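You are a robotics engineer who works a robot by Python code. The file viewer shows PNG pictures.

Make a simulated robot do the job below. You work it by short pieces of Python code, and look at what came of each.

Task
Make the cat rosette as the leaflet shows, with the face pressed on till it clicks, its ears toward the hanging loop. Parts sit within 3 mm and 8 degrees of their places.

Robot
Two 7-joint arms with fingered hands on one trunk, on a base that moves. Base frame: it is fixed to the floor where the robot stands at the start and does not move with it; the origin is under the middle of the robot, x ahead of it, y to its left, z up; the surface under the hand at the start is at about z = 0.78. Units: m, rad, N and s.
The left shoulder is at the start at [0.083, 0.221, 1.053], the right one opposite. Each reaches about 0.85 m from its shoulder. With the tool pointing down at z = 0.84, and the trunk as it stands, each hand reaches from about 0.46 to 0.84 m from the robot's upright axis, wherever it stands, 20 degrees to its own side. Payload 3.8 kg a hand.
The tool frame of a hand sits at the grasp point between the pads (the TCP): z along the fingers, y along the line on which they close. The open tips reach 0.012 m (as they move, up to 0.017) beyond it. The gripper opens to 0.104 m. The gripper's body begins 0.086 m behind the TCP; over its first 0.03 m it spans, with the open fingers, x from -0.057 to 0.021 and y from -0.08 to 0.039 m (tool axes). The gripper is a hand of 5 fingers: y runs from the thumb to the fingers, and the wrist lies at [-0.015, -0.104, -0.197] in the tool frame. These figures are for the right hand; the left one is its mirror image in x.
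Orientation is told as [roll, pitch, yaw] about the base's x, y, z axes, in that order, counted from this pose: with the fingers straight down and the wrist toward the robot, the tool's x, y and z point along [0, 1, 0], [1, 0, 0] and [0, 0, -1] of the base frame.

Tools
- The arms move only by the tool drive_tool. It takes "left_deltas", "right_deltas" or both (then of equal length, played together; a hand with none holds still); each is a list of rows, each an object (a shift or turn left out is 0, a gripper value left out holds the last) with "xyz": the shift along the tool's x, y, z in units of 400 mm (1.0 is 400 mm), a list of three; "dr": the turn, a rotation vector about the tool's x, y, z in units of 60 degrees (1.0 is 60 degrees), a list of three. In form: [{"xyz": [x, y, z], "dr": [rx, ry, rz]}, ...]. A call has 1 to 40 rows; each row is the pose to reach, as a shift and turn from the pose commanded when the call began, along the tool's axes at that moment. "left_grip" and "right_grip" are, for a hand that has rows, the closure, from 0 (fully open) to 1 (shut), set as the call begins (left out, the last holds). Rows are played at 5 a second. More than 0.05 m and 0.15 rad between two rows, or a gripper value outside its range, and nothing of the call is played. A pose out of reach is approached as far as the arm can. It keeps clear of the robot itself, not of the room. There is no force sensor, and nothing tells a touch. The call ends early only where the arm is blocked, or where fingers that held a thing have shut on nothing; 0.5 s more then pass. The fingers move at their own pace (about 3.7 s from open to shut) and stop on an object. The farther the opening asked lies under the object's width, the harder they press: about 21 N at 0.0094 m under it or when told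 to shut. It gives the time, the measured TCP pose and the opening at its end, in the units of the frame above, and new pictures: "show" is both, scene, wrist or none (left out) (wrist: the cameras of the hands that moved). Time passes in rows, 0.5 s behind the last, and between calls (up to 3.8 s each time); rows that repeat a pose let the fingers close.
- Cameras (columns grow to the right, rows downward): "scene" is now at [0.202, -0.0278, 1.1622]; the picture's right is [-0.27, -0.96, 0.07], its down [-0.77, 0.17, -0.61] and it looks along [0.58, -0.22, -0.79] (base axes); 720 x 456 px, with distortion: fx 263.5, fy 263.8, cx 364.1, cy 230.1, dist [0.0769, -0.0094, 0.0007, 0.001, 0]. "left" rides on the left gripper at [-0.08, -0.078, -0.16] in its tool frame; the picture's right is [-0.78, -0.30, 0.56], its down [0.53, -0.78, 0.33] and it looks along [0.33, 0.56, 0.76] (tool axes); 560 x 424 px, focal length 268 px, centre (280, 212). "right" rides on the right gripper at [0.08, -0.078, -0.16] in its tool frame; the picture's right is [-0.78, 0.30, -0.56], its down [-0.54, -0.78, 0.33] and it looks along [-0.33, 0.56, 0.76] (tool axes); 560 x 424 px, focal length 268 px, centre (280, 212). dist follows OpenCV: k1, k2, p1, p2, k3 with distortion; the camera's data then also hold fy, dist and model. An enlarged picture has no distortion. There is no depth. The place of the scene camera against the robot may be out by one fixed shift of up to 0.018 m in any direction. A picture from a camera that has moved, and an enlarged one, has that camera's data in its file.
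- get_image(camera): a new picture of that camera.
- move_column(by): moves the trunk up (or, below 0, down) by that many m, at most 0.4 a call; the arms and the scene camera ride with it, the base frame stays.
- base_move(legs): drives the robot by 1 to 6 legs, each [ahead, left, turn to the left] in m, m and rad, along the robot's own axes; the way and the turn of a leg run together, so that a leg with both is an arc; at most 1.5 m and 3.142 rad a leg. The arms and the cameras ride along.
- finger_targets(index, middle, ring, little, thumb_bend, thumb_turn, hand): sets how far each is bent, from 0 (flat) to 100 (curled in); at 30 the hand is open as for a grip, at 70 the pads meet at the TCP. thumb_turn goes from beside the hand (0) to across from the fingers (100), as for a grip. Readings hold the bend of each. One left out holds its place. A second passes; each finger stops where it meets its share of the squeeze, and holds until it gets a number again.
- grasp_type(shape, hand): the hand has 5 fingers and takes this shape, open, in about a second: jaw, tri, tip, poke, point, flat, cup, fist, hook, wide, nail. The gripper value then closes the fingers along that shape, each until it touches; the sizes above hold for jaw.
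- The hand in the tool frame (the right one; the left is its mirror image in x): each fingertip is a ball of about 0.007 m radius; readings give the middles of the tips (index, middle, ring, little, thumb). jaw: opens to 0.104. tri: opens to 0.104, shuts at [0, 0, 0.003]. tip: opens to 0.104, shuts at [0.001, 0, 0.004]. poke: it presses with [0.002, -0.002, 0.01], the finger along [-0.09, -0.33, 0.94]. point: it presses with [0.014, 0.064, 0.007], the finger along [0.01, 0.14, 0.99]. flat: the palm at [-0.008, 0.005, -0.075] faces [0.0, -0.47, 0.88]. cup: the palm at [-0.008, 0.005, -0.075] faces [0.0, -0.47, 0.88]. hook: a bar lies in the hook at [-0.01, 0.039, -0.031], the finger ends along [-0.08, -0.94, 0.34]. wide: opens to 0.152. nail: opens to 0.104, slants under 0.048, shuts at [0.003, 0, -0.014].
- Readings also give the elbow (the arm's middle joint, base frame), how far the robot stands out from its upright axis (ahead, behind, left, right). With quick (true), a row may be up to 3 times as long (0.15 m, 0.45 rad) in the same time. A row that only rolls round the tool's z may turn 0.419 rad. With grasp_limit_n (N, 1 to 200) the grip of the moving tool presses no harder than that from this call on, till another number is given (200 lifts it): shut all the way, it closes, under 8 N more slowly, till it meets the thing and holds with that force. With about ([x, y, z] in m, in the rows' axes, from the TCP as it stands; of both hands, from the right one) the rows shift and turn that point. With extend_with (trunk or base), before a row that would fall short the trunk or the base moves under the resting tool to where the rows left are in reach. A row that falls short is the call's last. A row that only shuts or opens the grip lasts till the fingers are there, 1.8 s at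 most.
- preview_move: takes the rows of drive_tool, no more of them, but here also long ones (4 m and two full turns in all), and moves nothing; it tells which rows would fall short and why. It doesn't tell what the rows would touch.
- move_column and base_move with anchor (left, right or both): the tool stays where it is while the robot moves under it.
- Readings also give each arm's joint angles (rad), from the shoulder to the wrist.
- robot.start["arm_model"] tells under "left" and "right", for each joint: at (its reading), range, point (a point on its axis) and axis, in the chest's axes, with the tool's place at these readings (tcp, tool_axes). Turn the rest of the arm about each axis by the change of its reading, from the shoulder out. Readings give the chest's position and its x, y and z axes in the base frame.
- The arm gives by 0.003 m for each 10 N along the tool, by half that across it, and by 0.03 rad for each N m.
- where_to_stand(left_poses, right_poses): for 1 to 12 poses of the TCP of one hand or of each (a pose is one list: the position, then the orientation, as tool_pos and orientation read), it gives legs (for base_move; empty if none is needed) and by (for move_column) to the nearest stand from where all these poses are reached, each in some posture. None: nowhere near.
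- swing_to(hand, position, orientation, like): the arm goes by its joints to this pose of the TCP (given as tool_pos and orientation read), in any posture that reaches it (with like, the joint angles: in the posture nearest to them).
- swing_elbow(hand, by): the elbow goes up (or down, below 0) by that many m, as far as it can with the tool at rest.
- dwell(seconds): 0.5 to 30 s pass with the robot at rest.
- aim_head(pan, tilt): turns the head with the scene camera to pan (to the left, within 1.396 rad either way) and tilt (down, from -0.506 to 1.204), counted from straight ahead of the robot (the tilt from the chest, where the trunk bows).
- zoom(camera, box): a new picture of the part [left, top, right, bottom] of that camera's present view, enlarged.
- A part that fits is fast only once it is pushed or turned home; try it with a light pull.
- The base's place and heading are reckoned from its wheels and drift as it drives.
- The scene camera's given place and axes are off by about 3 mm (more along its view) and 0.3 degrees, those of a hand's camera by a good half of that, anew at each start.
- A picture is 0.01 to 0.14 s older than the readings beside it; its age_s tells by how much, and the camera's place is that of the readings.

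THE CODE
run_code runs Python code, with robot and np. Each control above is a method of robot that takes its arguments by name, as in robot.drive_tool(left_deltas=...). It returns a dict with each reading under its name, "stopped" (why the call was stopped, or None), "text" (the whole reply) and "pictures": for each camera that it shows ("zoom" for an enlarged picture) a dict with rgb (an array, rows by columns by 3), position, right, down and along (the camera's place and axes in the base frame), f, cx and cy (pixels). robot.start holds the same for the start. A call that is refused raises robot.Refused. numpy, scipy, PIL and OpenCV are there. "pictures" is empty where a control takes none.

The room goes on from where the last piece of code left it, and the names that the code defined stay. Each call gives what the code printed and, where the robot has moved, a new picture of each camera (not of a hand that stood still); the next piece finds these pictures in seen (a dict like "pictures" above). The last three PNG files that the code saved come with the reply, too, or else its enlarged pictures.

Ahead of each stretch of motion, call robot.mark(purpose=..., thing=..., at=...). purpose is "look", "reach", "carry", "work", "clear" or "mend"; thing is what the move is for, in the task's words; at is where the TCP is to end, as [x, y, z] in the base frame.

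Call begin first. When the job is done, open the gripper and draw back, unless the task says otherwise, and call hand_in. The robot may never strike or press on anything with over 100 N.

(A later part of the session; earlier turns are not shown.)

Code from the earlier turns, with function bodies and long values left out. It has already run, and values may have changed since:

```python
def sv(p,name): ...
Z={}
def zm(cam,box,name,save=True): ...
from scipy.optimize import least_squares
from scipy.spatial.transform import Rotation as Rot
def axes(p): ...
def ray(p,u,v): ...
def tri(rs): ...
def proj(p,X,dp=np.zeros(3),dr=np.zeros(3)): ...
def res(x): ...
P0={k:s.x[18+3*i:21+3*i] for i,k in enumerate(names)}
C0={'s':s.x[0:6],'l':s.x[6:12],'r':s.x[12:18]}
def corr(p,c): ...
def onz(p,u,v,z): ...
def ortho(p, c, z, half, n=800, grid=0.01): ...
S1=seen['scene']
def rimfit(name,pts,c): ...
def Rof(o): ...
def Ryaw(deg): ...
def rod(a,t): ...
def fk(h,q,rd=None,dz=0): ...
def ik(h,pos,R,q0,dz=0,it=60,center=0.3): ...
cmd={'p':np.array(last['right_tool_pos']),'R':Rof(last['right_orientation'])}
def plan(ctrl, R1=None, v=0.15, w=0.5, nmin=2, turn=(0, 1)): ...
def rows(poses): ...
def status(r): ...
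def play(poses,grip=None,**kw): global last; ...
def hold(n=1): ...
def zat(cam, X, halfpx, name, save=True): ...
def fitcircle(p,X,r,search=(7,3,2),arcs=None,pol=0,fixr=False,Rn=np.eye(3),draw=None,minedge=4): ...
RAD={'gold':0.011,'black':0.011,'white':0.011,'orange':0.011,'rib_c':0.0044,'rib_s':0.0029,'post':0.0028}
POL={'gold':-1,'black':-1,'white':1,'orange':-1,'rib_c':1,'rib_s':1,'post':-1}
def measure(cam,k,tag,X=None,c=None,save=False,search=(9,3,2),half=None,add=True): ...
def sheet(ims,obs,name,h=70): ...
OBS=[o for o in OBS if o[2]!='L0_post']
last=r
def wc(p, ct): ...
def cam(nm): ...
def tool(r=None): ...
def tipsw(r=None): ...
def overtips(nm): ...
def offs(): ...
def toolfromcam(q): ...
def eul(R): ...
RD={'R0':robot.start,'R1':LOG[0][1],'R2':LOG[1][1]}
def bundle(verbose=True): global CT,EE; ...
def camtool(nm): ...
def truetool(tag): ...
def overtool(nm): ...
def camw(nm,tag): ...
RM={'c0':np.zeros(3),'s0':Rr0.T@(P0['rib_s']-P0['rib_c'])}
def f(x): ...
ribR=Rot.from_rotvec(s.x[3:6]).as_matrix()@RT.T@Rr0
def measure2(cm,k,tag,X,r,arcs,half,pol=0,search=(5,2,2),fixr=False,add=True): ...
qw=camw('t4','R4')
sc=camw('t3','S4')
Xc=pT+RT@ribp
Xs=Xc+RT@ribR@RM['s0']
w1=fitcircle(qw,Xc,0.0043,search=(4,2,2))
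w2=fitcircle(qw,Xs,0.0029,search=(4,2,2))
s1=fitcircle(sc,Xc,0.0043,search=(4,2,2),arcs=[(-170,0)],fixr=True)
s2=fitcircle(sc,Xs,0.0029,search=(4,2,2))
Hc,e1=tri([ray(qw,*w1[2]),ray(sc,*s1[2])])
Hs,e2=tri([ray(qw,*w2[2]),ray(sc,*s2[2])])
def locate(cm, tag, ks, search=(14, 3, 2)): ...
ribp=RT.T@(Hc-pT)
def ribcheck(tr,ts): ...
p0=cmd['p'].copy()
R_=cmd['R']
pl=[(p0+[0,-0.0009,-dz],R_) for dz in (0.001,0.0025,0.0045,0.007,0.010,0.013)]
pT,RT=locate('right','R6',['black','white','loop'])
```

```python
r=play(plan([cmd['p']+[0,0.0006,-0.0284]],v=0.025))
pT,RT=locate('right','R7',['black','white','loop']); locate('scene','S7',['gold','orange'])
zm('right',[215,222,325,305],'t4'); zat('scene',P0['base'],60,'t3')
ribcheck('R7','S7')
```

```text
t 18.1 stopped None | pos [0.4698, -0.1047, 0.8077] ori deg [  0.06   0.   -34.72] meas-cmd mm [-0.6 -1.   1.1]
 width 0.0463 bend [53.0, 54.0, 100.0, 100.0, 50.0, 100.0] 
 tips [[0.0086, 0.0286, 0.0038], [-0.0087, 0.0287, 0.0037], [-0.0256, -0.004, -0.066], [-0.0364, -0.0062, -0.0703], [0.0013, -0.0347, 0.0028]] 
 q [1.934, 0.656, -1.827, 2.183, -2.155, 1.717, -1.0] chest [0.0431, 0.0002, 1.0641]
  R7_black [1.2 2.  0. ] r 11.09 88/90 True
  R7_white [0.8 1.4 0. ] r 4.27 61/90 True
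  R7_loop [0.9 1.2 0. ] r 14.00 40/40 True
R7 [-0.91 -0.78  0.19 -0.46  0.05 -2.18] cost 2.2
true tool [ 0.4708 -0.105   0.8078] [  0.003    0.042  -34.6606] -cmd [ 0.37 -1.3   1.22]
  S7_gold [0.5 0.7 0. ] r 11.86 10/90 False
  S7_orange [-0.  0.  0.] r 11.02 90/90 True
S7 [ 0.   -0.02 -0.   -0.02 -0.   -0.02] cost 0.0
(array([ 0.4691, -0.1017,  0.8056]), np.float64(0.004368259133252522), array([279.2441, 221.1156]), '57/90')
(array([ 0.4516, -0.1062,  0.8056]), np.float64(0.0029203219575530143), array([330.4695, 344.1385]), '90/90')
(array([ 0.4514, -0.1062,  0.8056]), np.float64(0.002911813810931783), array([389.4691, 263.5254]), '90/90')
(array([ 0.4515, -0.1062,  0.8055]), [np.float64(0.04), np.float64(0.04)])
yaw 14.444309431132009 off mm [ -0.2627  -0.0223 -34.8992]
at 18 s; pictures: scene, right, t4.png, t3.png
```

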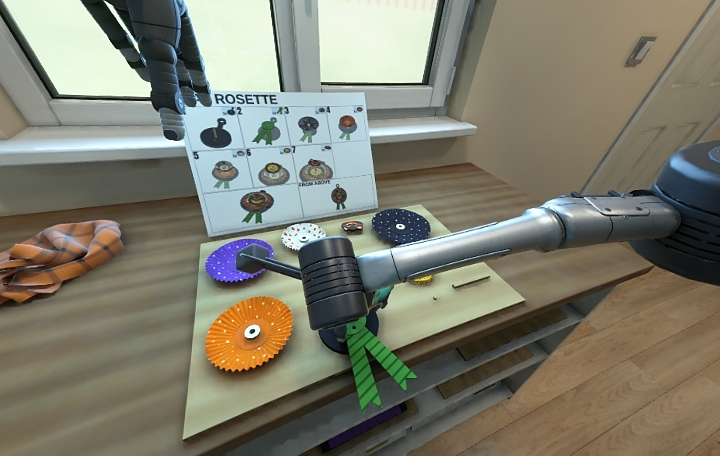

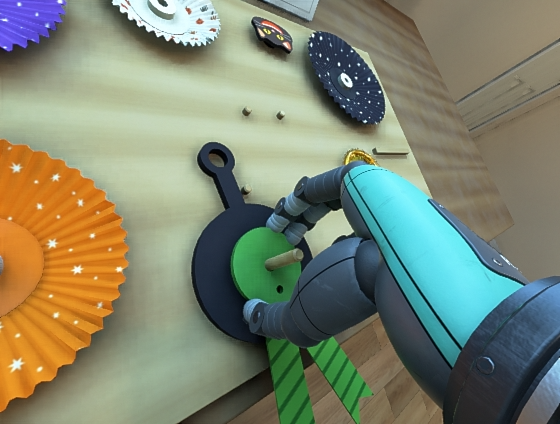

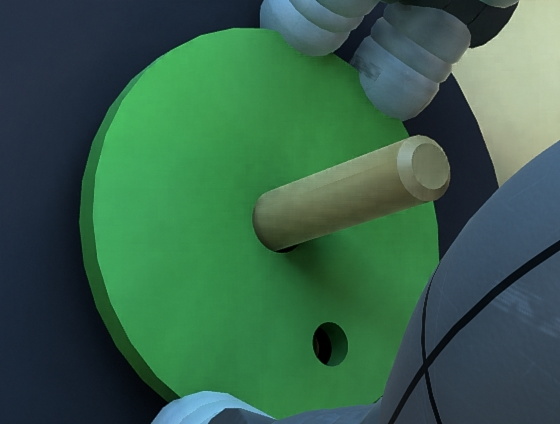

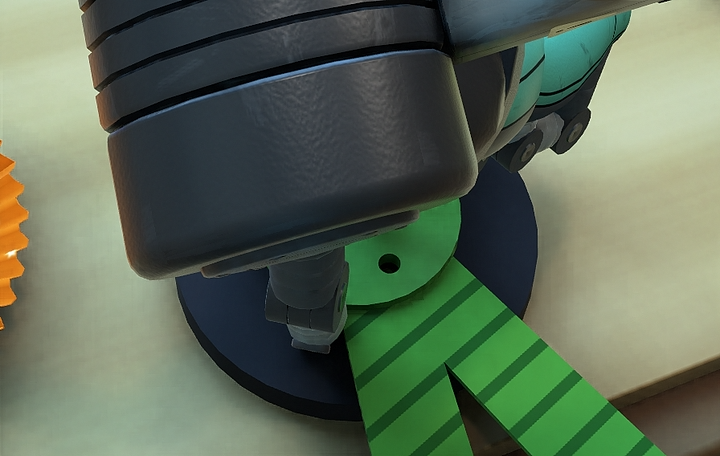

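```python
robot.mark(purpose='clear',thing='green ribbon',at=[0.470,-0.104,0.808])
r=play(hold(2),grip=0.38)
pT,RT=locate('right','R8',['black','white','loop']); locate('scene','S8',['orange','white'])
zm('right',[215,222,325,305],'t4'); zat('scene',P0['base']+[-0.03,0,0],70,'t3')
ribp=ribp+[0,0,0.0057]
ribcheck('R8','S8')
```

```text
t 19.8 stopped None | pos [0.4693, -0.1044, 0.8073] ori deg [  0.06   0.17 -34.49] meas-cmd mm [-1.1 -0.7  0.7]
 width 0.0562 bend [47.0, 48.0, 97.0, 99.0, 50.0, 100.0] 
 tips [[0.0078, 0.0367, 0.0037], [-0.008, 0.0359, 0.0029], [-0.0252, -0.0075, -0.0594], [-0.0369, -0.0088, -0.0649], [-0.0007, -0.0317, 0.0031]] 
 q [1.934, 0.656, -1.827, 2.183, -2.154, 1.716, -1.002] chest [0.043, 0.0003, 1.064]
  R8_black [-0.   0.8  0. ] r 11.08 88/90 True
  R8_white [0.6 0.3 0. ] r 4.28 55/90 True
  R8_loop [0.4 0.1 0. ] r 14.00 40/40 True
R8 [-0.27  0.02 -0.54 -1.57 -0.8  -0.57] cost 4.5
true tool [ 0.4702 -0.1047  0.8076] [  0.0035   0.1489 -34.6073] -cmd [-0.24 -1.    0.95]
  S8_orange [0. 0. 0.] r 11.02 90/90 True
  S8_white [-0. -0.  0.] r 4.23 90/90 True
S8 [ 0.01 -0.03 -0.02 -0.04 -0.02  0.07] cost 0.0
(array([ 0.4691, -0.1021,  0.7997]), np.float64(0.004359490805400642), array([261.5486, 223.5499]), '25/90')
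(array([ 0.4519, -0.1059,  0.7997]), np.float64(0.0025718148297038186), array([306.8646, 341.9966]), '49/90')
(array([ 0.4521, -0.1065,  0.7997]), np.float64(0.002209767279219955), array([364.6024, 183.1831]), '74/90')
(array([ 0.452 , -0.1063,  0.7995]), [np.float64(0.25), np.float64(0.25)])
yaw 12.595905191803595 off mm [ -0.2711  -0.4294 -40.8629]
at 20 s; pictures: scene, right, t4.png, t3.png
```

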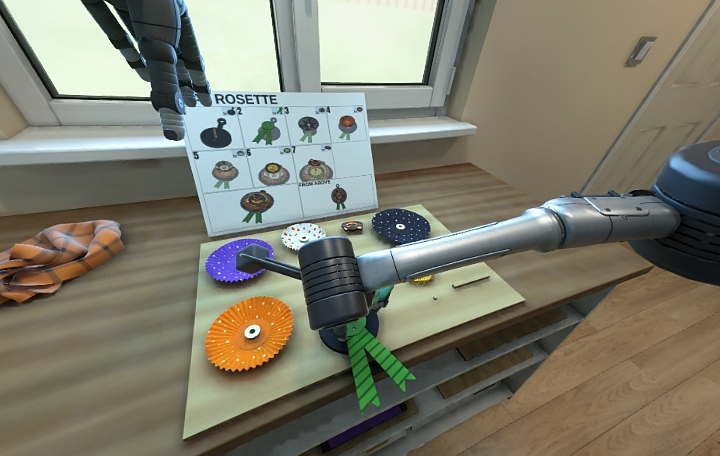

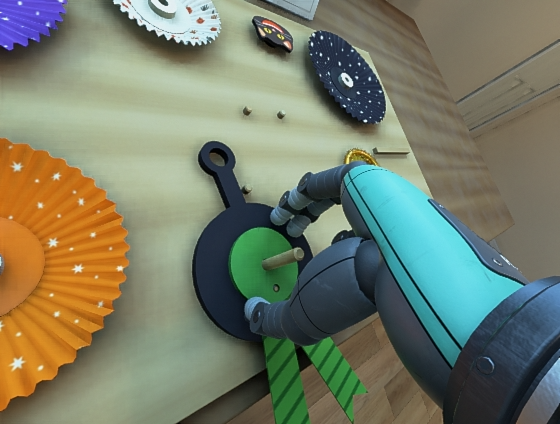

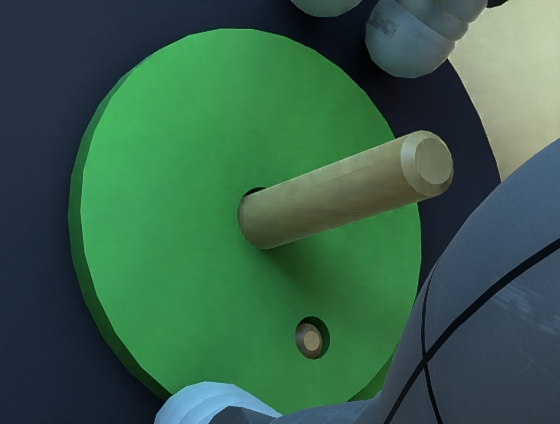

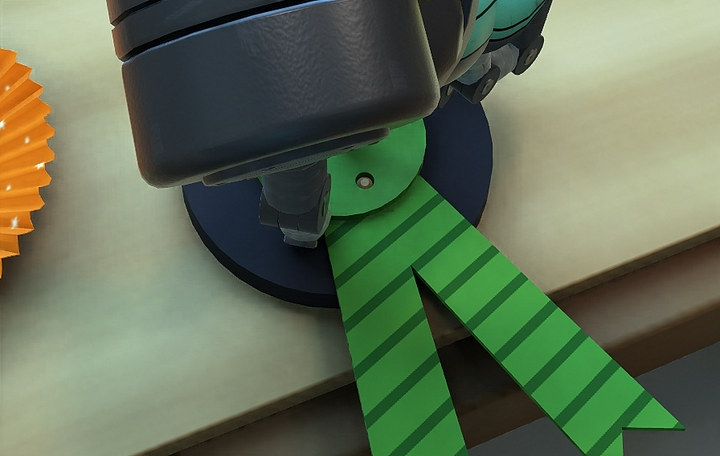

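```python
robot.mark(purpose='clear',thing='green ribbon',at=[0.470,-0.104,0.865])
p0=cmd['p'].copy(); R_=cmd['R']
pl=[(p0+[0,0,dz],R_) for dz in (0.0015,0.003,0.005,0.010,0.02,0.035,0.05,0.058)]
r=play(pl,grip=0.33)
pT,RT=locate('right','R9',['black','white']); locate('scene','S9',['orange','gold'])
zat('right',P0['base'],60,'t4'); zat('scene',P0['base']+[-0.03,0,0],70,'t3')
qw=camw('t4','R9'); sc=camw('t3','S9')
Xc=np.r_[P0['base'][:2],0.7998]
print(fitcircle(qw,Xc,0.028,arcs=[(-60,55),(130,175)],search=(5,2,2)))
print(fitcircle(qw,P0['post'],0.0028,search=(5,2,2),pol=-1))
measure2('right','loop','R9',P0['loop'],0.014,[(-100,60)],47,pol=1,add=False)
```

```text
t 21.8 stopped None | pos [0.4709, -0.1045, 0.8641] ori deg [  0.06   0.17 -34.49] meas-cmd mm [ 0.5 -0.8 -0.5]
 width 0.0698 bend [43.0, 43.0, 95.0, 96.0, 43.0, 99.0] 
 tips [[0.0071, 0.0418, 0.003], [-0.0083, 0.0417, 0.004], [-0.0256, -0.0065, -0.0559], [-0.0359, -0.0083, -0.0604], [0.0006, -0.0435, 0.0034]] 
 q [2.019, 0.675, -1.724, 2.196, -2.025, 1.785, -1.063] chest [0.0433, 0.0002, 1.064]
  R9_black [ 2.5 -2.4  0. ] r 11.21 89/90 True
  R9_white [ 2.3 -0.4  0. ] r 4.32 90/90 True
R9 [-0.38 -0.27 -1.34  0.77  0.92  0.56] cost 1.5
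true tool [ 0.4701 -0.1044  0.8647] [  0.0382   0.1688 -34.5895] -cmd [-0.29 -0.68  0.08]
  S9_orange [0. 0. 0.] r 11.01 90/90 True
  S9_gold [-0.   0.1  0. ] r 11.03 90/90 True
S9 [-0.05  0.    0.04 -0.06  0.01  0.02] cost 0.0
(array([ 0.4702, -0.1022,  0.7998]), np.float64(0.02834085231156715), array([291.9642, 204.5175]), '19/54')
(array([ 0.4701, -0.1017,  0.8405]), np.float64(0.003673962390560511), array([392.541 , 168.1466]), '44/90')
R9_loop [ 0.5577 -0.0803  0.7968] r 13.95 54/54
at 22 s; pictures: scene, right, t4.png, t3.png
```

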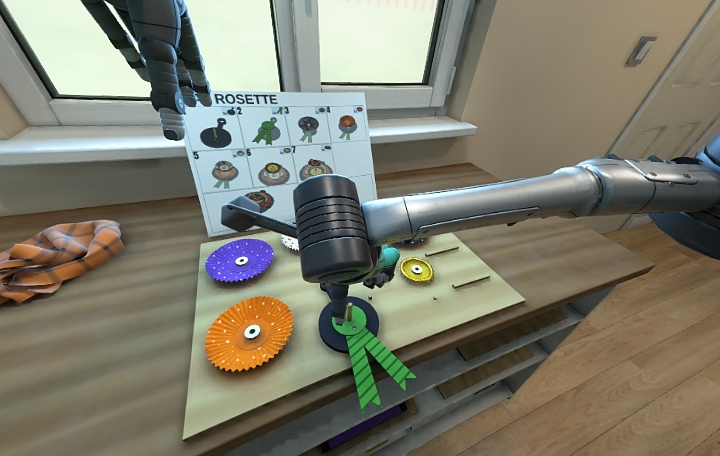

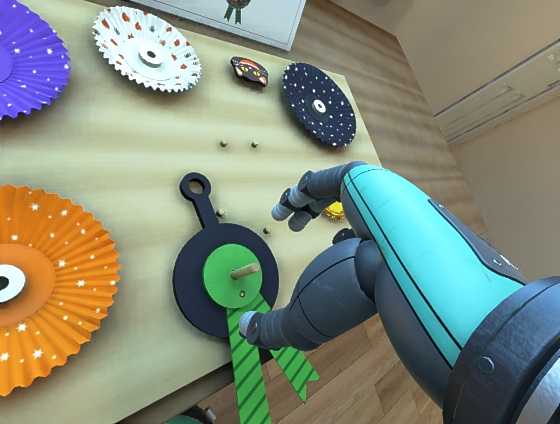

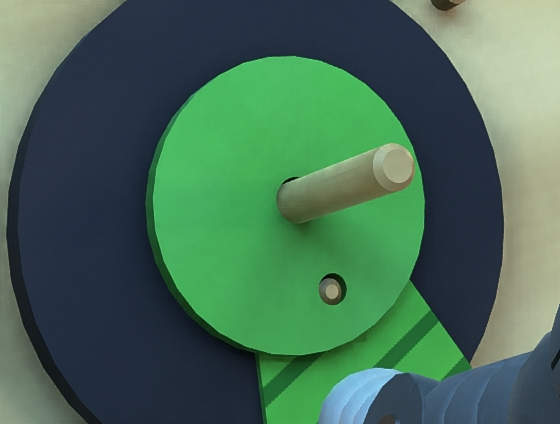

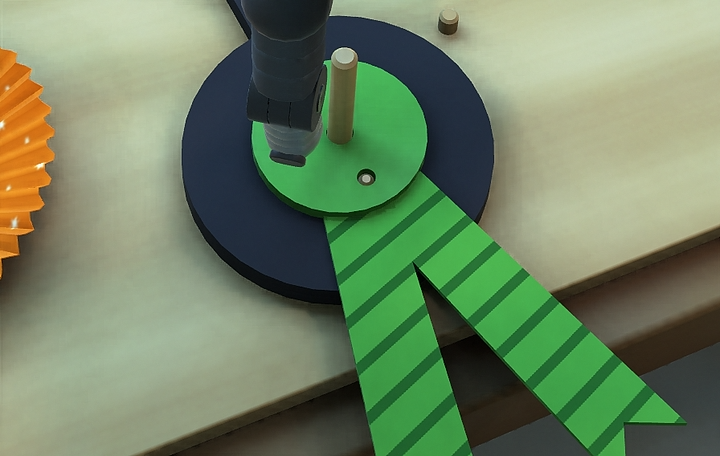

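```python
a=fitcircle(qw,[0.4702,-0.1018,0.8008],0.028,arcs=[(-100,55)],search=(5,2,2)); b=fitcircle(sc,[0.4702,-0.1018,0.8008],0.028,arcs=[(-100,-25),(140,250)],search=(4,2,2),pol=-1); print(a,b,tri([ray(qw,*a[2]),ray(sc,*b[2])]),sep='\n')
# thickness from the see-through hole in an earlier picture
q=camw('R4_post','R4')
for t in (0.003,0.004):
    print(t,fitcircle(q,Hc-[0,0,t+0.0005],0.0043,arcs=[(-130,-40)],fixr=True,search=(5,2,2),pol=-1)[0], w1[0])
# newest backing pose
def postfit(nm_tags,X):
    rs=[]
    for q in nm_tags:
        f_=fitcircle(q,X,0.0028,search=(2.5,1.5,1.5),fixr=True,minedge=1.5,pol=-1); print(f_); rs.append(ray(q,*f_[2]))
    return tri(rs) if len(rs)>1 else f_[0]
print(tri([ray(qw,397,165),ray(sc,344,55.5)]))
```

```text
(array([ 0.4708, -0.103 ,  0.8008]), np.float64(0.028014965056715517), array([297.3694, 199.6502]), '50/52')
(array([ 0.4708, -0.1029,  0.8008]), np.float64(0.02796065304577698), array([340.0602, 132.1598]), '62/62')
(array([ 0.4708, -0.1029,  0.8009]), [np.float64(0.04), np.float64(0.04)])
0.003 [ 0.4699 -0.1026  0.895 ] [ 0.47   -0.1033  0.898 ]
0.004 [ 0.47   -0.1033  0.894 ] [ 0.47   -0.1033  0.898 ]
(array([ 0.4705, -0.1025,  0.8405]), [np.float64(0.09), np.float64(0.09)])
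at 22 s; pictures: none, as the robot has not moved
```

```python
POST=np.array([0.4705,-0.1025,0.8405])
P0['purple']=onz(corr(S1,C0['s']),243.5,259,0.7969); RAD['purple']=0.011; POL['purple']=-1
P0['purple']=measure2('scene','purple','S9',P0['purple'],0.011,None,60,pol=-1,search=(14,6,3,2),add=False)[1]
robot.mark(purpose='reach',thing='black fan',at=[0.704,-0.288,0.802])
Rg=cmd['R']; OFF=np.array([0.0004,-0.001,0.0012])
tg=np.r_[P0['black'][:2],0.822]-Rg@[0,-0.001,0]-OFF
pl=plan([cmd['p']+[0.04,-0.03,0.025],tg+[-0.005,0.004,0.065],tg],v=0.14)
print(robot.preview_move(right_deltas=rows(pl))['text'])
r=play(pl,grip=0.725)
pT,RT=locate('right','R10',['black']); locate('scene','S10',['orange','gold','purple'])
zm('right',[215,215,335,306],'t4',False); overtool('t4'); zat('scene',P0['black']+[0,0,0.015],45,'t3')
```

```text
S9_purple [0.6514 0.0743 0.7969] r 11.04 90/90
every row is in reach
right fingertips at the last pose, as now bent (base frame): [[0.744, -0.305, 0.818], [0.735, -0.319, 0.818], [0.685, -0.305, 0.878], [0.677, -0.313, 0.883], [0.669, -0.264, 0.819]]
t 24.7 stopped None | pos [0.7026, -0.2864, 0.8223] ori deg [  0.06   0.17 -34.49] meas-cmd mm [-1.8  1.2  1.5]
 width 0.0282 bend [59.0, 59.0, 95.0, 96.0, 59.0, 100.0] 
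 tips [[0.009, 0.0211, 0.0041], [-0.0078, 0.0211, 0.0041], [-0.0256, -0.0065, -0.0559], [-0.0359, -0.0083, -0.0604], [-0.0005, -0.022, 0.0032]] 
 q [1.908, 0.721, -1.789, 1.307, -2.101, 1.22, -1.805] chest [0.0442, -0.0005, 1.0621]
  R10_black [-1.2 -0.7  0. ] r 11.06 79/90 True
R10 [ 0.76  0.68  0.38  0.98 -1.41  0.76] cost 3.5
true tool [ 0.7046 -0.2871  0.8222] [ -0.0062   0.1449 -34.4965] -cmd [0.24 0.49 1.4 ]
  S10_orange [0. 0. 0.] r 11.02 90/90 True
  S10_gold [0. 0. 0.] r 11.02 90/90 True
  S10_purple [0.1 0.1 0. ] r 11.05 90/90 True
S10 [-0.   -0.02 -0.01 -0.09  0.07  0.04] cost 0.0
at 25 s; pictures: scene, right, t4.png, t3.png
```

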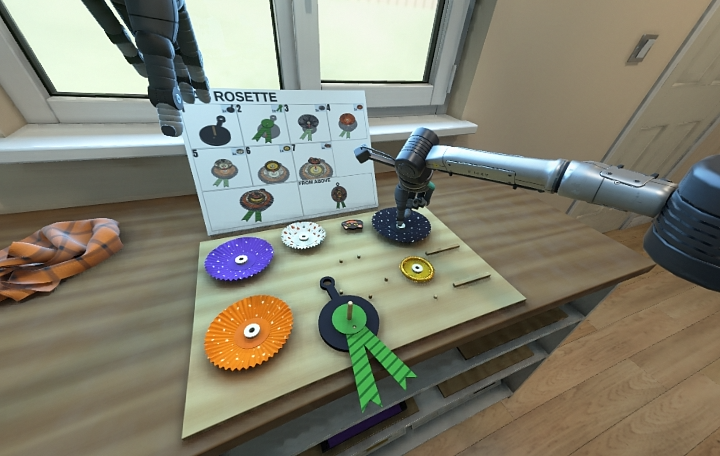

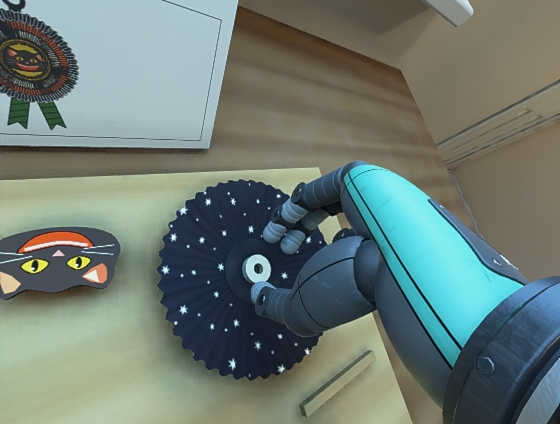

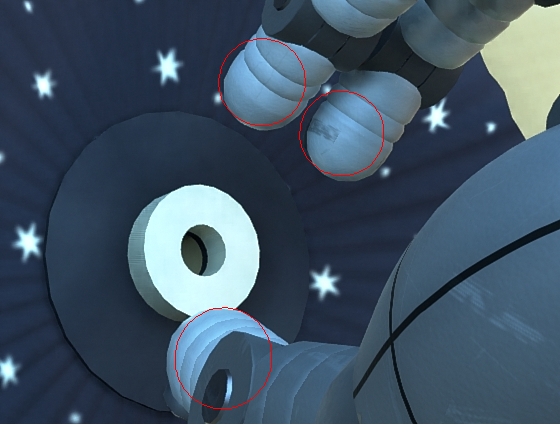

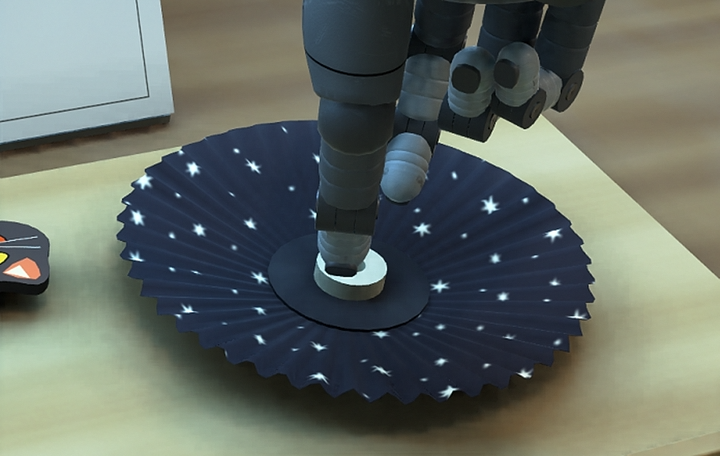

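```python
print('hub in tool',RT.T@(P0['black']-pT))
want=np.r_[P0['black'][:2],0.8023]-RT@[0,-0.0015,0]
r=play(plan([cmd['p']+want-pT],v=0.025))
pT,RT=locate('right','R11',['black']); print('hub in tool',RT.T@(P0['black']-pT))
zm('right',[215,215,335,306],'t1',False); overtool('t1')
h=RT.T@(P0['black']-pT)
if abs(h[0])<0.002 and -0.0035<h[1]<0.001 and h[2]<0.0062:
    r=play(hold(4),grip=1.0,grasp_limit_n=6)
    zm('right',[215,215,335,306],'t4',False); overtool('t4'); zat('scene',P0['black']+[0,0,0.015],45,'t3')
```

```text
hub in tool [-0.0011  0.      0.0253]
t 25.8 stopped None | pos [0.7035, -0.2897, 0.8023] ori deg [  0.11   0.11 -34.78] meas-cmd mm [-1.4 -0.3  1.4]
 width 0.0282 bend [59.0, 59.0, 95.0, 96.0, 59.0, 100.0] 
 tips [[0.008, 0.0215, 0.004], [-0.0078, 0.0211, 0.0041], [-0.0256, -0.0065, -0.0559], [-0.0359, -0.0083, -0.0604], [-0.0005, -0.022, 0.0032]] 
 q [1.876, 0.717, -1.799, 1.295, -2.121, 1.187, -1.785] chest [0.0439, -0.0005, 1.0622]
  R11_black [-0.3 -0.2  0. ] r 11.07 89/90 True
R11 [ 0.36 -0.11 -0.37  0.27  0.2  -0.36] cost 2.1
true tool [ 0.705  -0.2896  0.8029] [  0.1309   0.055  -34.7281] -cmd [ 0.05 -0.23  1.97]
hub in tool [ 0.0007 -0.0017  0.006 ]
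t 27.8 stopped None | pos [0.7035, -0.2897, 0.8027] ori deg [  0.11   0.11 -34.66] meas-cmd mm [-1.4 -0.3  1.8]
 width 0.0099 bend [66.0, 68.0, 99.0, 100.0, 64.0, 100.0] 
 tips [[0.0097, 0.011, 0.0049], [-0.0088, 0.01, 0.004], [-0.0252, -0.0061, -0.0616], [-0.0355, -0.0068, -0.0679], [-0.001, -0.0168, 0.003]] 
 q [1.876, 0.717, -1.798, 1.293, -2.121, 1.187, -1.787] chest [0.0437, -0.0004, 1.0621]
at 28 s; pictures: scene, right, t1.png, t4.png, t3.png
```

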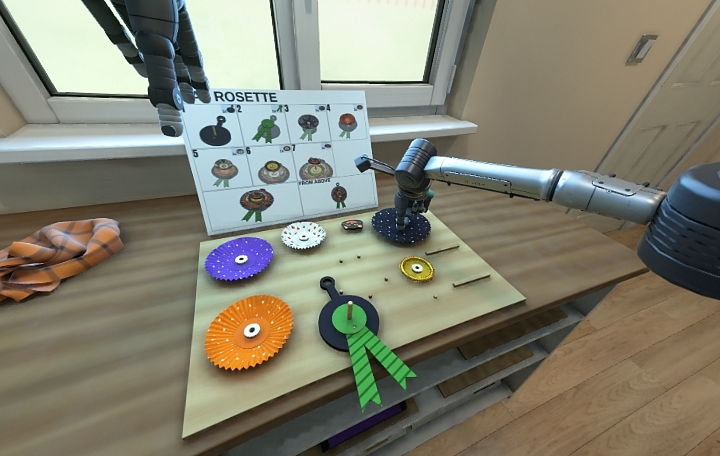

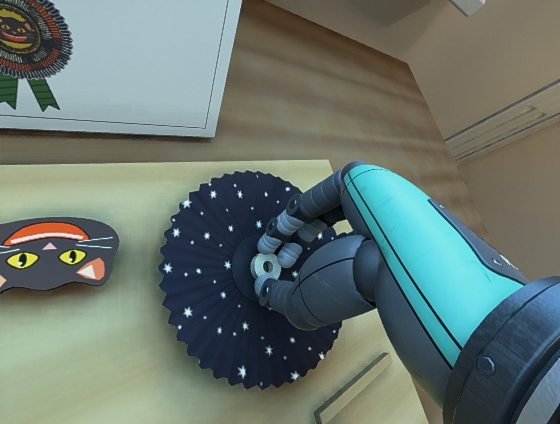

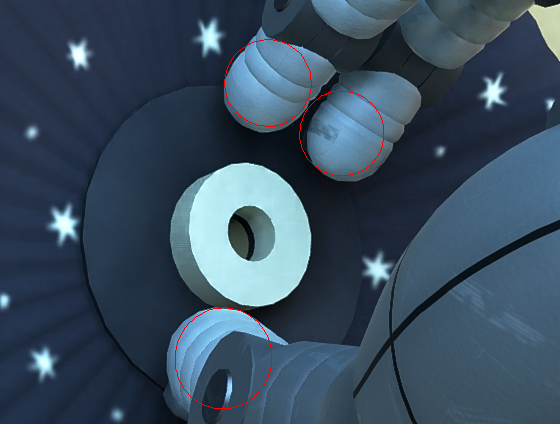

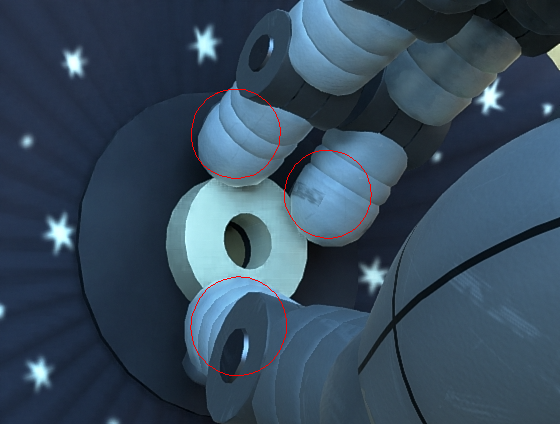

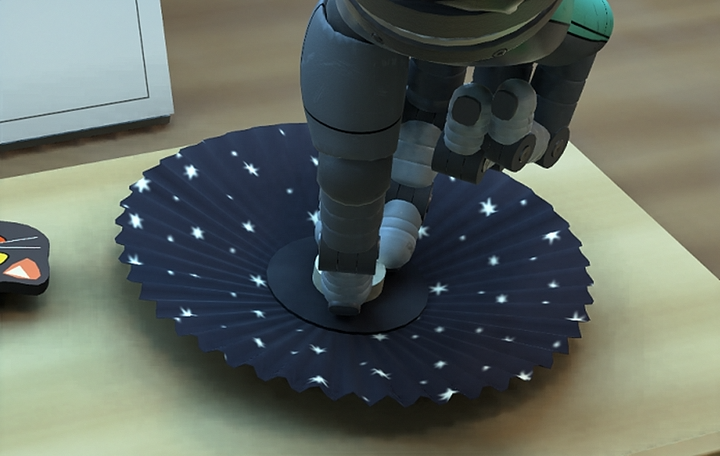

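```python
robot.mark(purpose='carry',thing='black fan',at=[0.472,-0.104,0.815])
p0=cmd['p'].copy(); R_=cmd['R']
r=play([(p0+[0,0,dz],R_) for dz in (0.002,0.006,0.012,0.020,0.026)])
zm('right',[215,215,335,306],'t4',False); overtool('t4'); zat('scene',P0['black']+[0,0,0.025],45,'t3')
```

```text
t 29.3 stopped None | pos [0.7049, -0.2905, 0.8263] ori deg [  0.     0.11 -34.66] meas-cmd mm [-0.  -1.1 -0.6]
 width 0.0073 bend [71.0, 70.0, 99.0, 100.0, 66.0, 100.0] 
 tips [[0.0088, 0.0054, 0.0033], [-0.0085, 0.0084, 0.0036], [-0.0249, -0.005, -0.0619], [-0.0367, -0.0066, -0.0669], [0.0, -0.0107, 0.002]] 
 q [1.911, 0.728, -1.78, 1.309, -2.098, 1.227, -1.815] chest [0.0441, -0.0005, 1.0621]
at 30 s; pictures: scene, right, t4.png, t3.png
```

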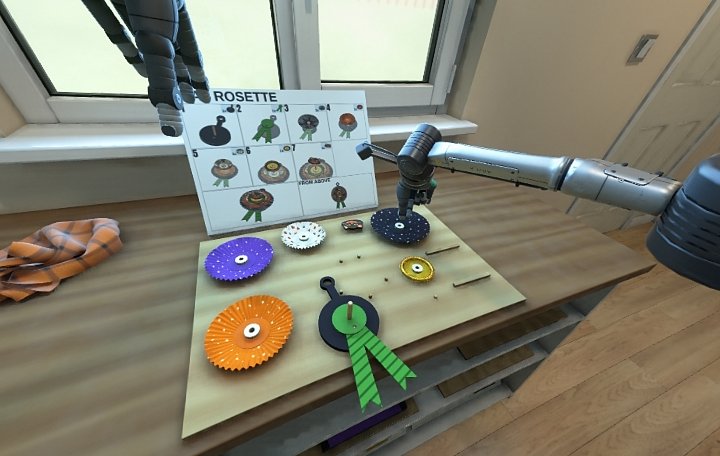

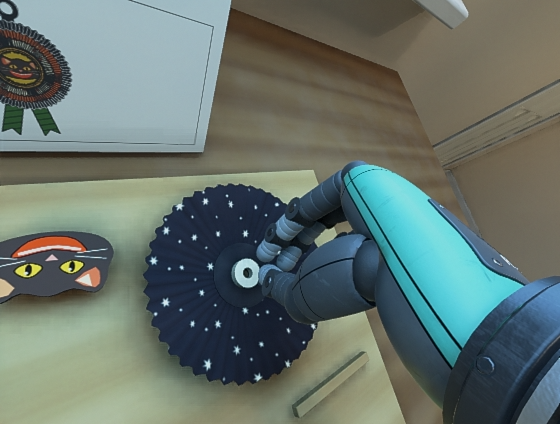

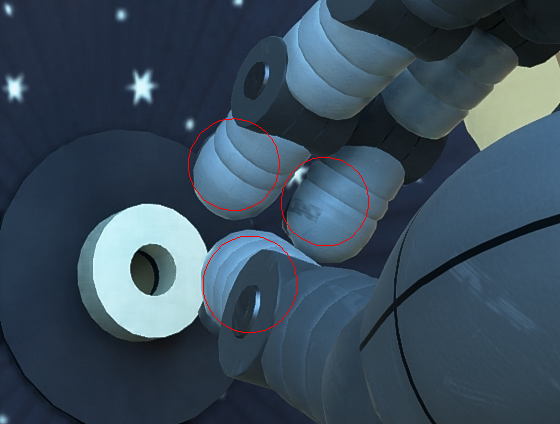

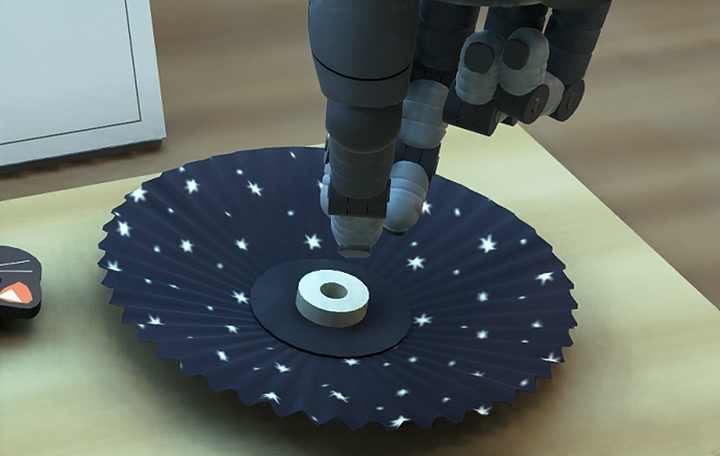

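```python
locate('scene','S12',['orange','gold','purple'])
P0['black']=measure2('scene','black','S12',onz(camw('t3','S12'),333,291,0.7969),0.011,None,60,pol=-1,search=(6,3,2),add=False)[1]
robot.mark(purpose='mend',thing='black fan',at=[float(P0['black'][0]),float(P0['black'][1]),0.80])
r=robot.grasp_type(shape='nail',hand='right'); last=r; status(r)
tg=np.r_[P0['black'][:2],0.816]-cmd['R']@[0.003,0,0]-[0.0002,-0.0002,0.0013]
r=play(plan([tg],v=0.01,nmin=10),grip=1-0.031/0.104)
pT,RT=locate('right','R13',['black']); print('hub in tool',RT.T@(P0['black']-pT))
zm('right',[215,215,335,306],'t4',False); overtool('t4'); zat('scene',P0['black']+[0,0,0.02],40,'t3')
```

```text
S12_orange [ 0. -0.  0.] r 11.02 90/90 True
  S12_gold [0. 0. 0.] r 11.02 90/90 True
  S12_purple [ 0.1 -0.   0. ] r 11.04 90/90 True
S12 [-0.04  0.04  0.04 -0.07  0.06  0.04] cost 0.0
S12_black [ 0.7031 -0.2844  0.7969] r 11.05 88/90
t 30.5 stopped None | pos [0.7057, -0.2901, 0.8272] ori deg [  0.     0.11 -34.66] meas-cmd mm [ 0.8 -0.7  0.3]
 width 0.0962 bend [33.0, 92.0, 95.0, 96.0, 32.0, 98.0] 
 tips [[0.0008, 0.0537, 0.0041], [-0.0084, -0.0037, -0.0462], [-0.0249, -0.0069, -0.0547], [-0.037, -0.0075, -0.0628], [0.0008, -0.0574, 0.0032]] 
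 q [1.911, 0.726, -1.78, 1.304, -2.098, 1.225, -1.817] chest [0.0442, -0.0006, 1.0621]
t 34.8 stopped None | pos [0.7009, -0.2884, 0.8152] ori deg [  0.     0.17 -34.66] meas-cmd mm [-0.3 -1.7  0.5]
 width 0.0313 bend [70.0, 93.0, 95.0, 96.0, 50.0, 100.0] 
 tips [[0.0021, 0.0228, -0.0139], [-0.0085, -0.0037, -0.047], [-0.0249, -0.0069, -0.0547], [-0.0356, -0.0076, -0.0612], [0.0014, -0.0251, -0.0152]] 
 q [1.895, 0.731, -1.787, 1.326, -2.115, 1.216, -1.789] chest [0.0442, -0.0005, 1.0621]
  R13_black [-0.  -0.8  0. ] r 11.01 90/90 True
R13 [ 0.13  0.82  0.06  0.23  0.09 -0.94] cost 1.0
true tool [ 0.701  -0.2881  0.8145] [  0.029    0.1758 -34.6007] -cmd [-0.17 -1.4  -0.22]
hub in tool [ 0.0042 -0.0003  0.0176]
at 35 s; pictures: scene, right, t4.png, t3.png
```

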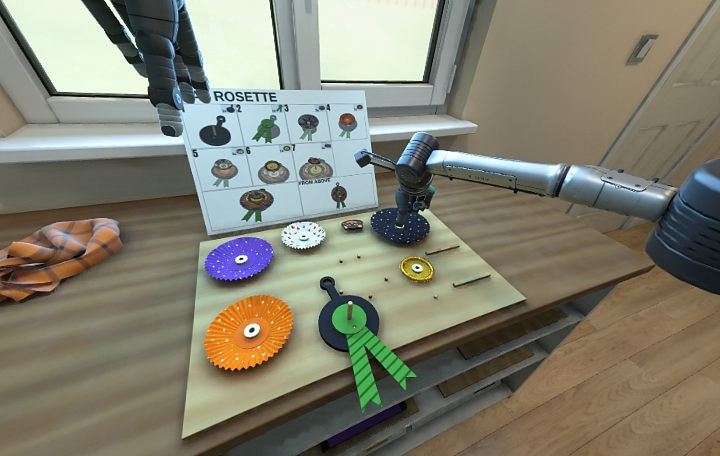

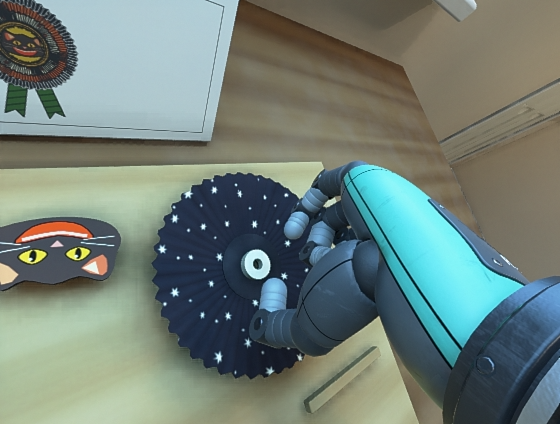

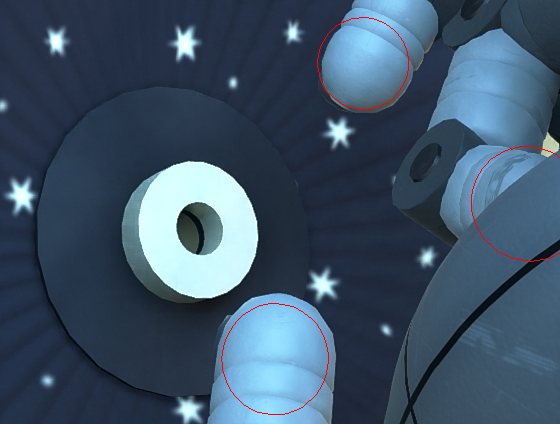

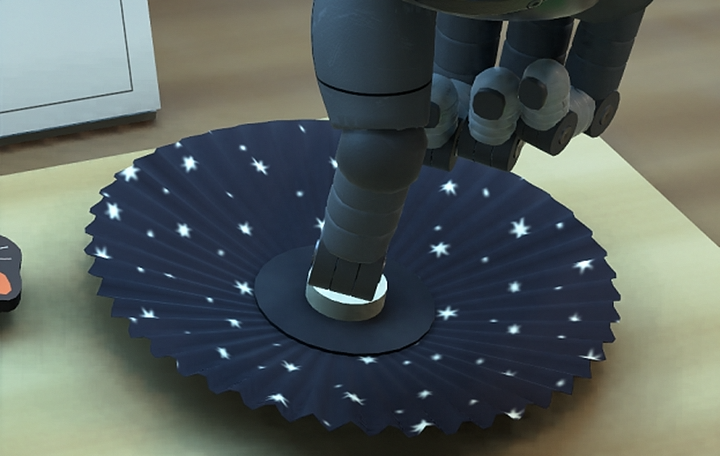

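```python
Z['cur']=seen['right']; qt=camtool('cur'); o,d=ray(qt,257.5,325); print('knuckle',o+d*(0.010-o[0])/d[0])
want=np.r_[P0['black'][:2],0.7855]-RT@[0.002,-0.001,0]
dlt=want-pT; dlt[2]=0.7845-cmd['p'][2]
r=play(plan([cmd['p']+dlt],v=0.025))
pT,RT=locate('right','R14',['black']); print('hub in tool',RT.T@(P0['black']-pT))
zm('right',[230,205,360,303],'t4',False); overtool('t4'); zat('scene',P0['black']+[0,0,0.01],40,'t3')
```

```text
knuckle [ 0.01   -0.0486 -0.0251]
t 36.5 stopped None | pos [0.7037, -0.2855, 0.7849] ori deg [  0.     0.17 -34.66] meas-cmd mm [ 0.7 -0.3  0.4]
 width 0.0313 bend [70.0, 93.0, 95.0, 96.0, 50.0, 100.0] 
 tips [[0.0021, 0.0228, -0.0139], [-0.0085, -0.0037, -0.047], [-0.0249, -0.0069, -0.0547], [-0.0356, -0.0076, -0.0612], [0.0014, -0.0251, -0.0152]] 
 q [1.845, 0.707, -1.801, 1.292, -2.143, 1.171, -1.761] chest [0.0442, -0.0006, 1.0621]
  R14_black [-0.2  0.2  0. ] r 11.09 90/90 True
R14 [ 0.05 -0.1   0.15  0.21 -0.85 -0.04] cost 0.1
true tool [ 0.7037 -0.2857  0.7849] [ -0.0464   0.2011 -34.6643] -cmd [ 0.68 -0.42  0.44]
hub in tool [ 0.0007 -0.0012 -0.012 ]
at 37 s; pictures: scene, right, t4.png, t3.png
```

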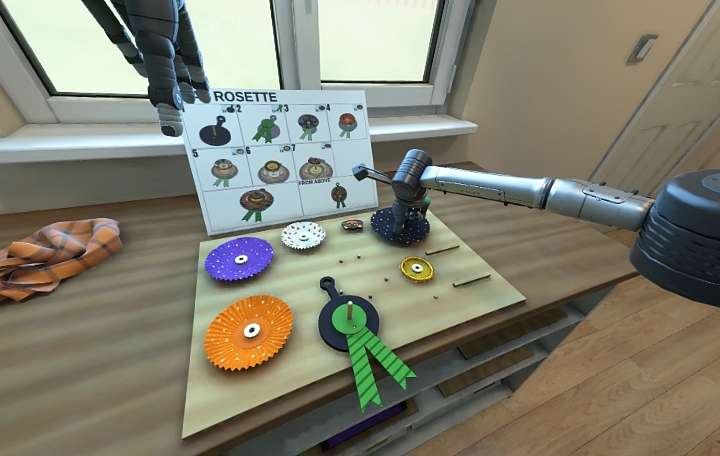

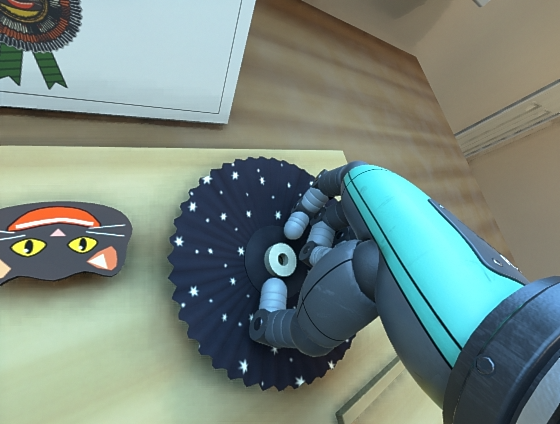

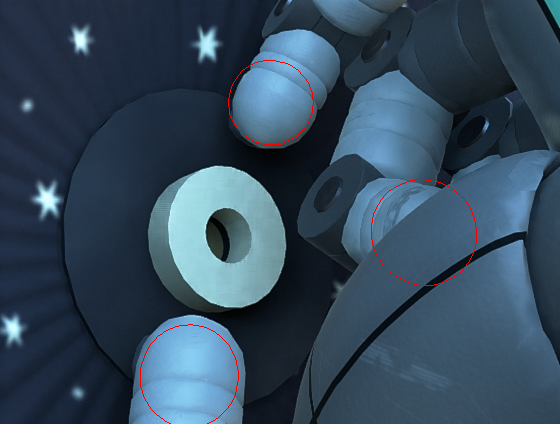

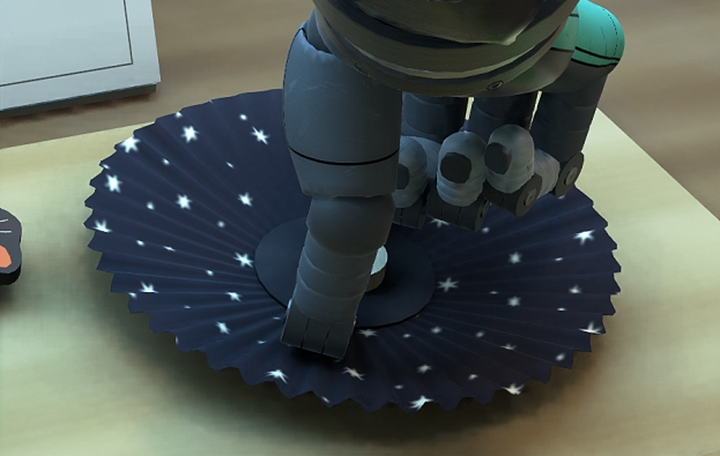

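```python
p1=cmd['p']+cmd['R']@[-0.0012,0,0.001]
r=play([(p1,cmd['R'])]*4,grip=1.0,grasp_limit_n=5)
zm('right',[230,205,360,303],'t4',False); overtool('t4'); zat('scene',P0['black']+[0,0,0.01],40,'t3')
```

```text
t 37.8 stopped None | pos [0.7026, -0.2858, 0.7835] ori deg [  0.     0.11 -34.66] meas-cmd mm [0.3 0.4 0. ]
 width 0.0169 bend [73.0, 94.0, 96.0, 97.0, 50.0, 100.0] 
 tips [[0.0032, 0.0145, -0.0143], [-0.0085, -0.0037, -0.0488], [-0.0251, -0.0069, -0.0568], [-0.0362, -0.0086, -0.063], [0.0035, -0.0175, -0.0154]] 
 q [1.845, 0.71, -1.803, 1.295, -2.145, 1.169, -1.759] chest [0.0441, -0.0005, 1.0621]
at 38 s; pictures: scene, right, t4.png, t3.png
```

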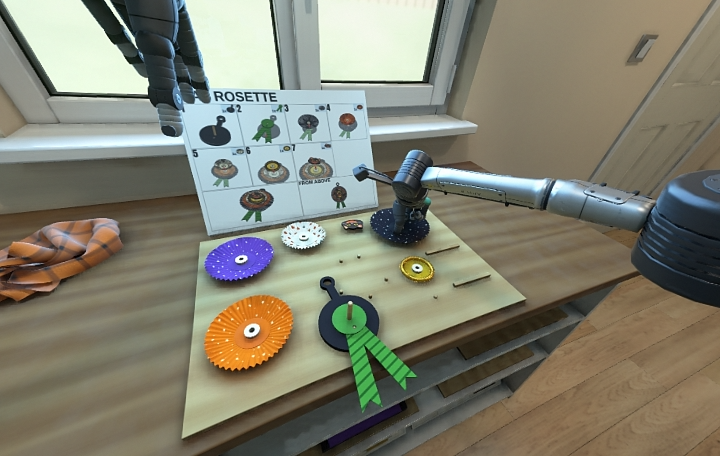

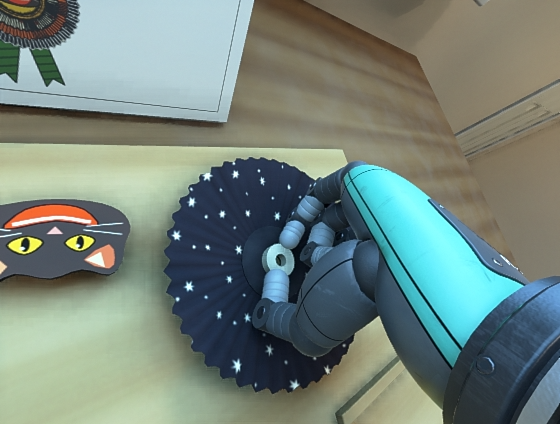

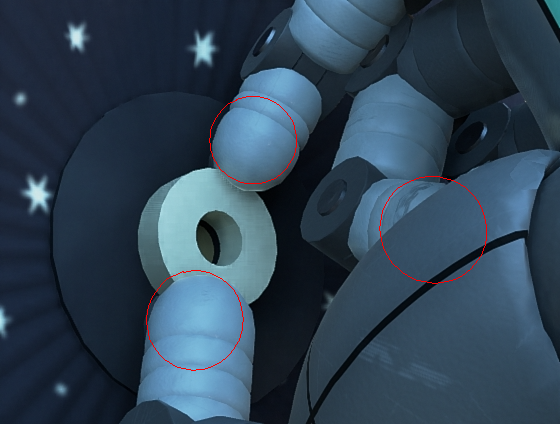

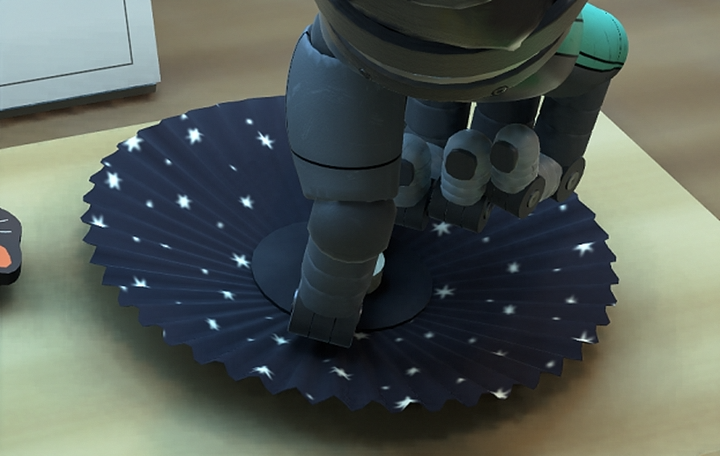

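```python
robot.mark(purpose='carry',thing='black fan',at=[0.470,-0.105,0.800])
p0=cmd['p'].copy(); R_=cmd['R']
r=play([(p0+[0,0,dz],R_) for dz in (0.0,0.002,0.007,0.014,0.022,0.028)])
zm('right',[230,205,360,303],'t4',False); overtool('t4'); zat('scene',P0['black']+[0,0,0.03],40,'t3')
```

```text
t 39.4 stopped None | pos [0.7025, -0.287, 0.8115] ori deg [  0.     0.11 -34.66] meas-cmd mm [ 0.2 -0.8  0. ]
 width 0.0139 bend [73.0, 99.0, 100.0, 100.0, 50.0, 100.0] 
 tips [[0.0026, 0.0143, -0.013], [-0.0082, -0.0032, -0.0575], [-0.0248, -0.006, -0.0644], [-0.0372, -0.0061, -0.0704], [0.0028, -0.0167, -0.0137]] 
 q [1.885, 0.726, -1.782, 1.316, -2.121, 1.213, -1.791] chest [0.0442, -0.0005, 1.0621]
at 39 s; pictures: scene, right, t4.png, t3.png
```

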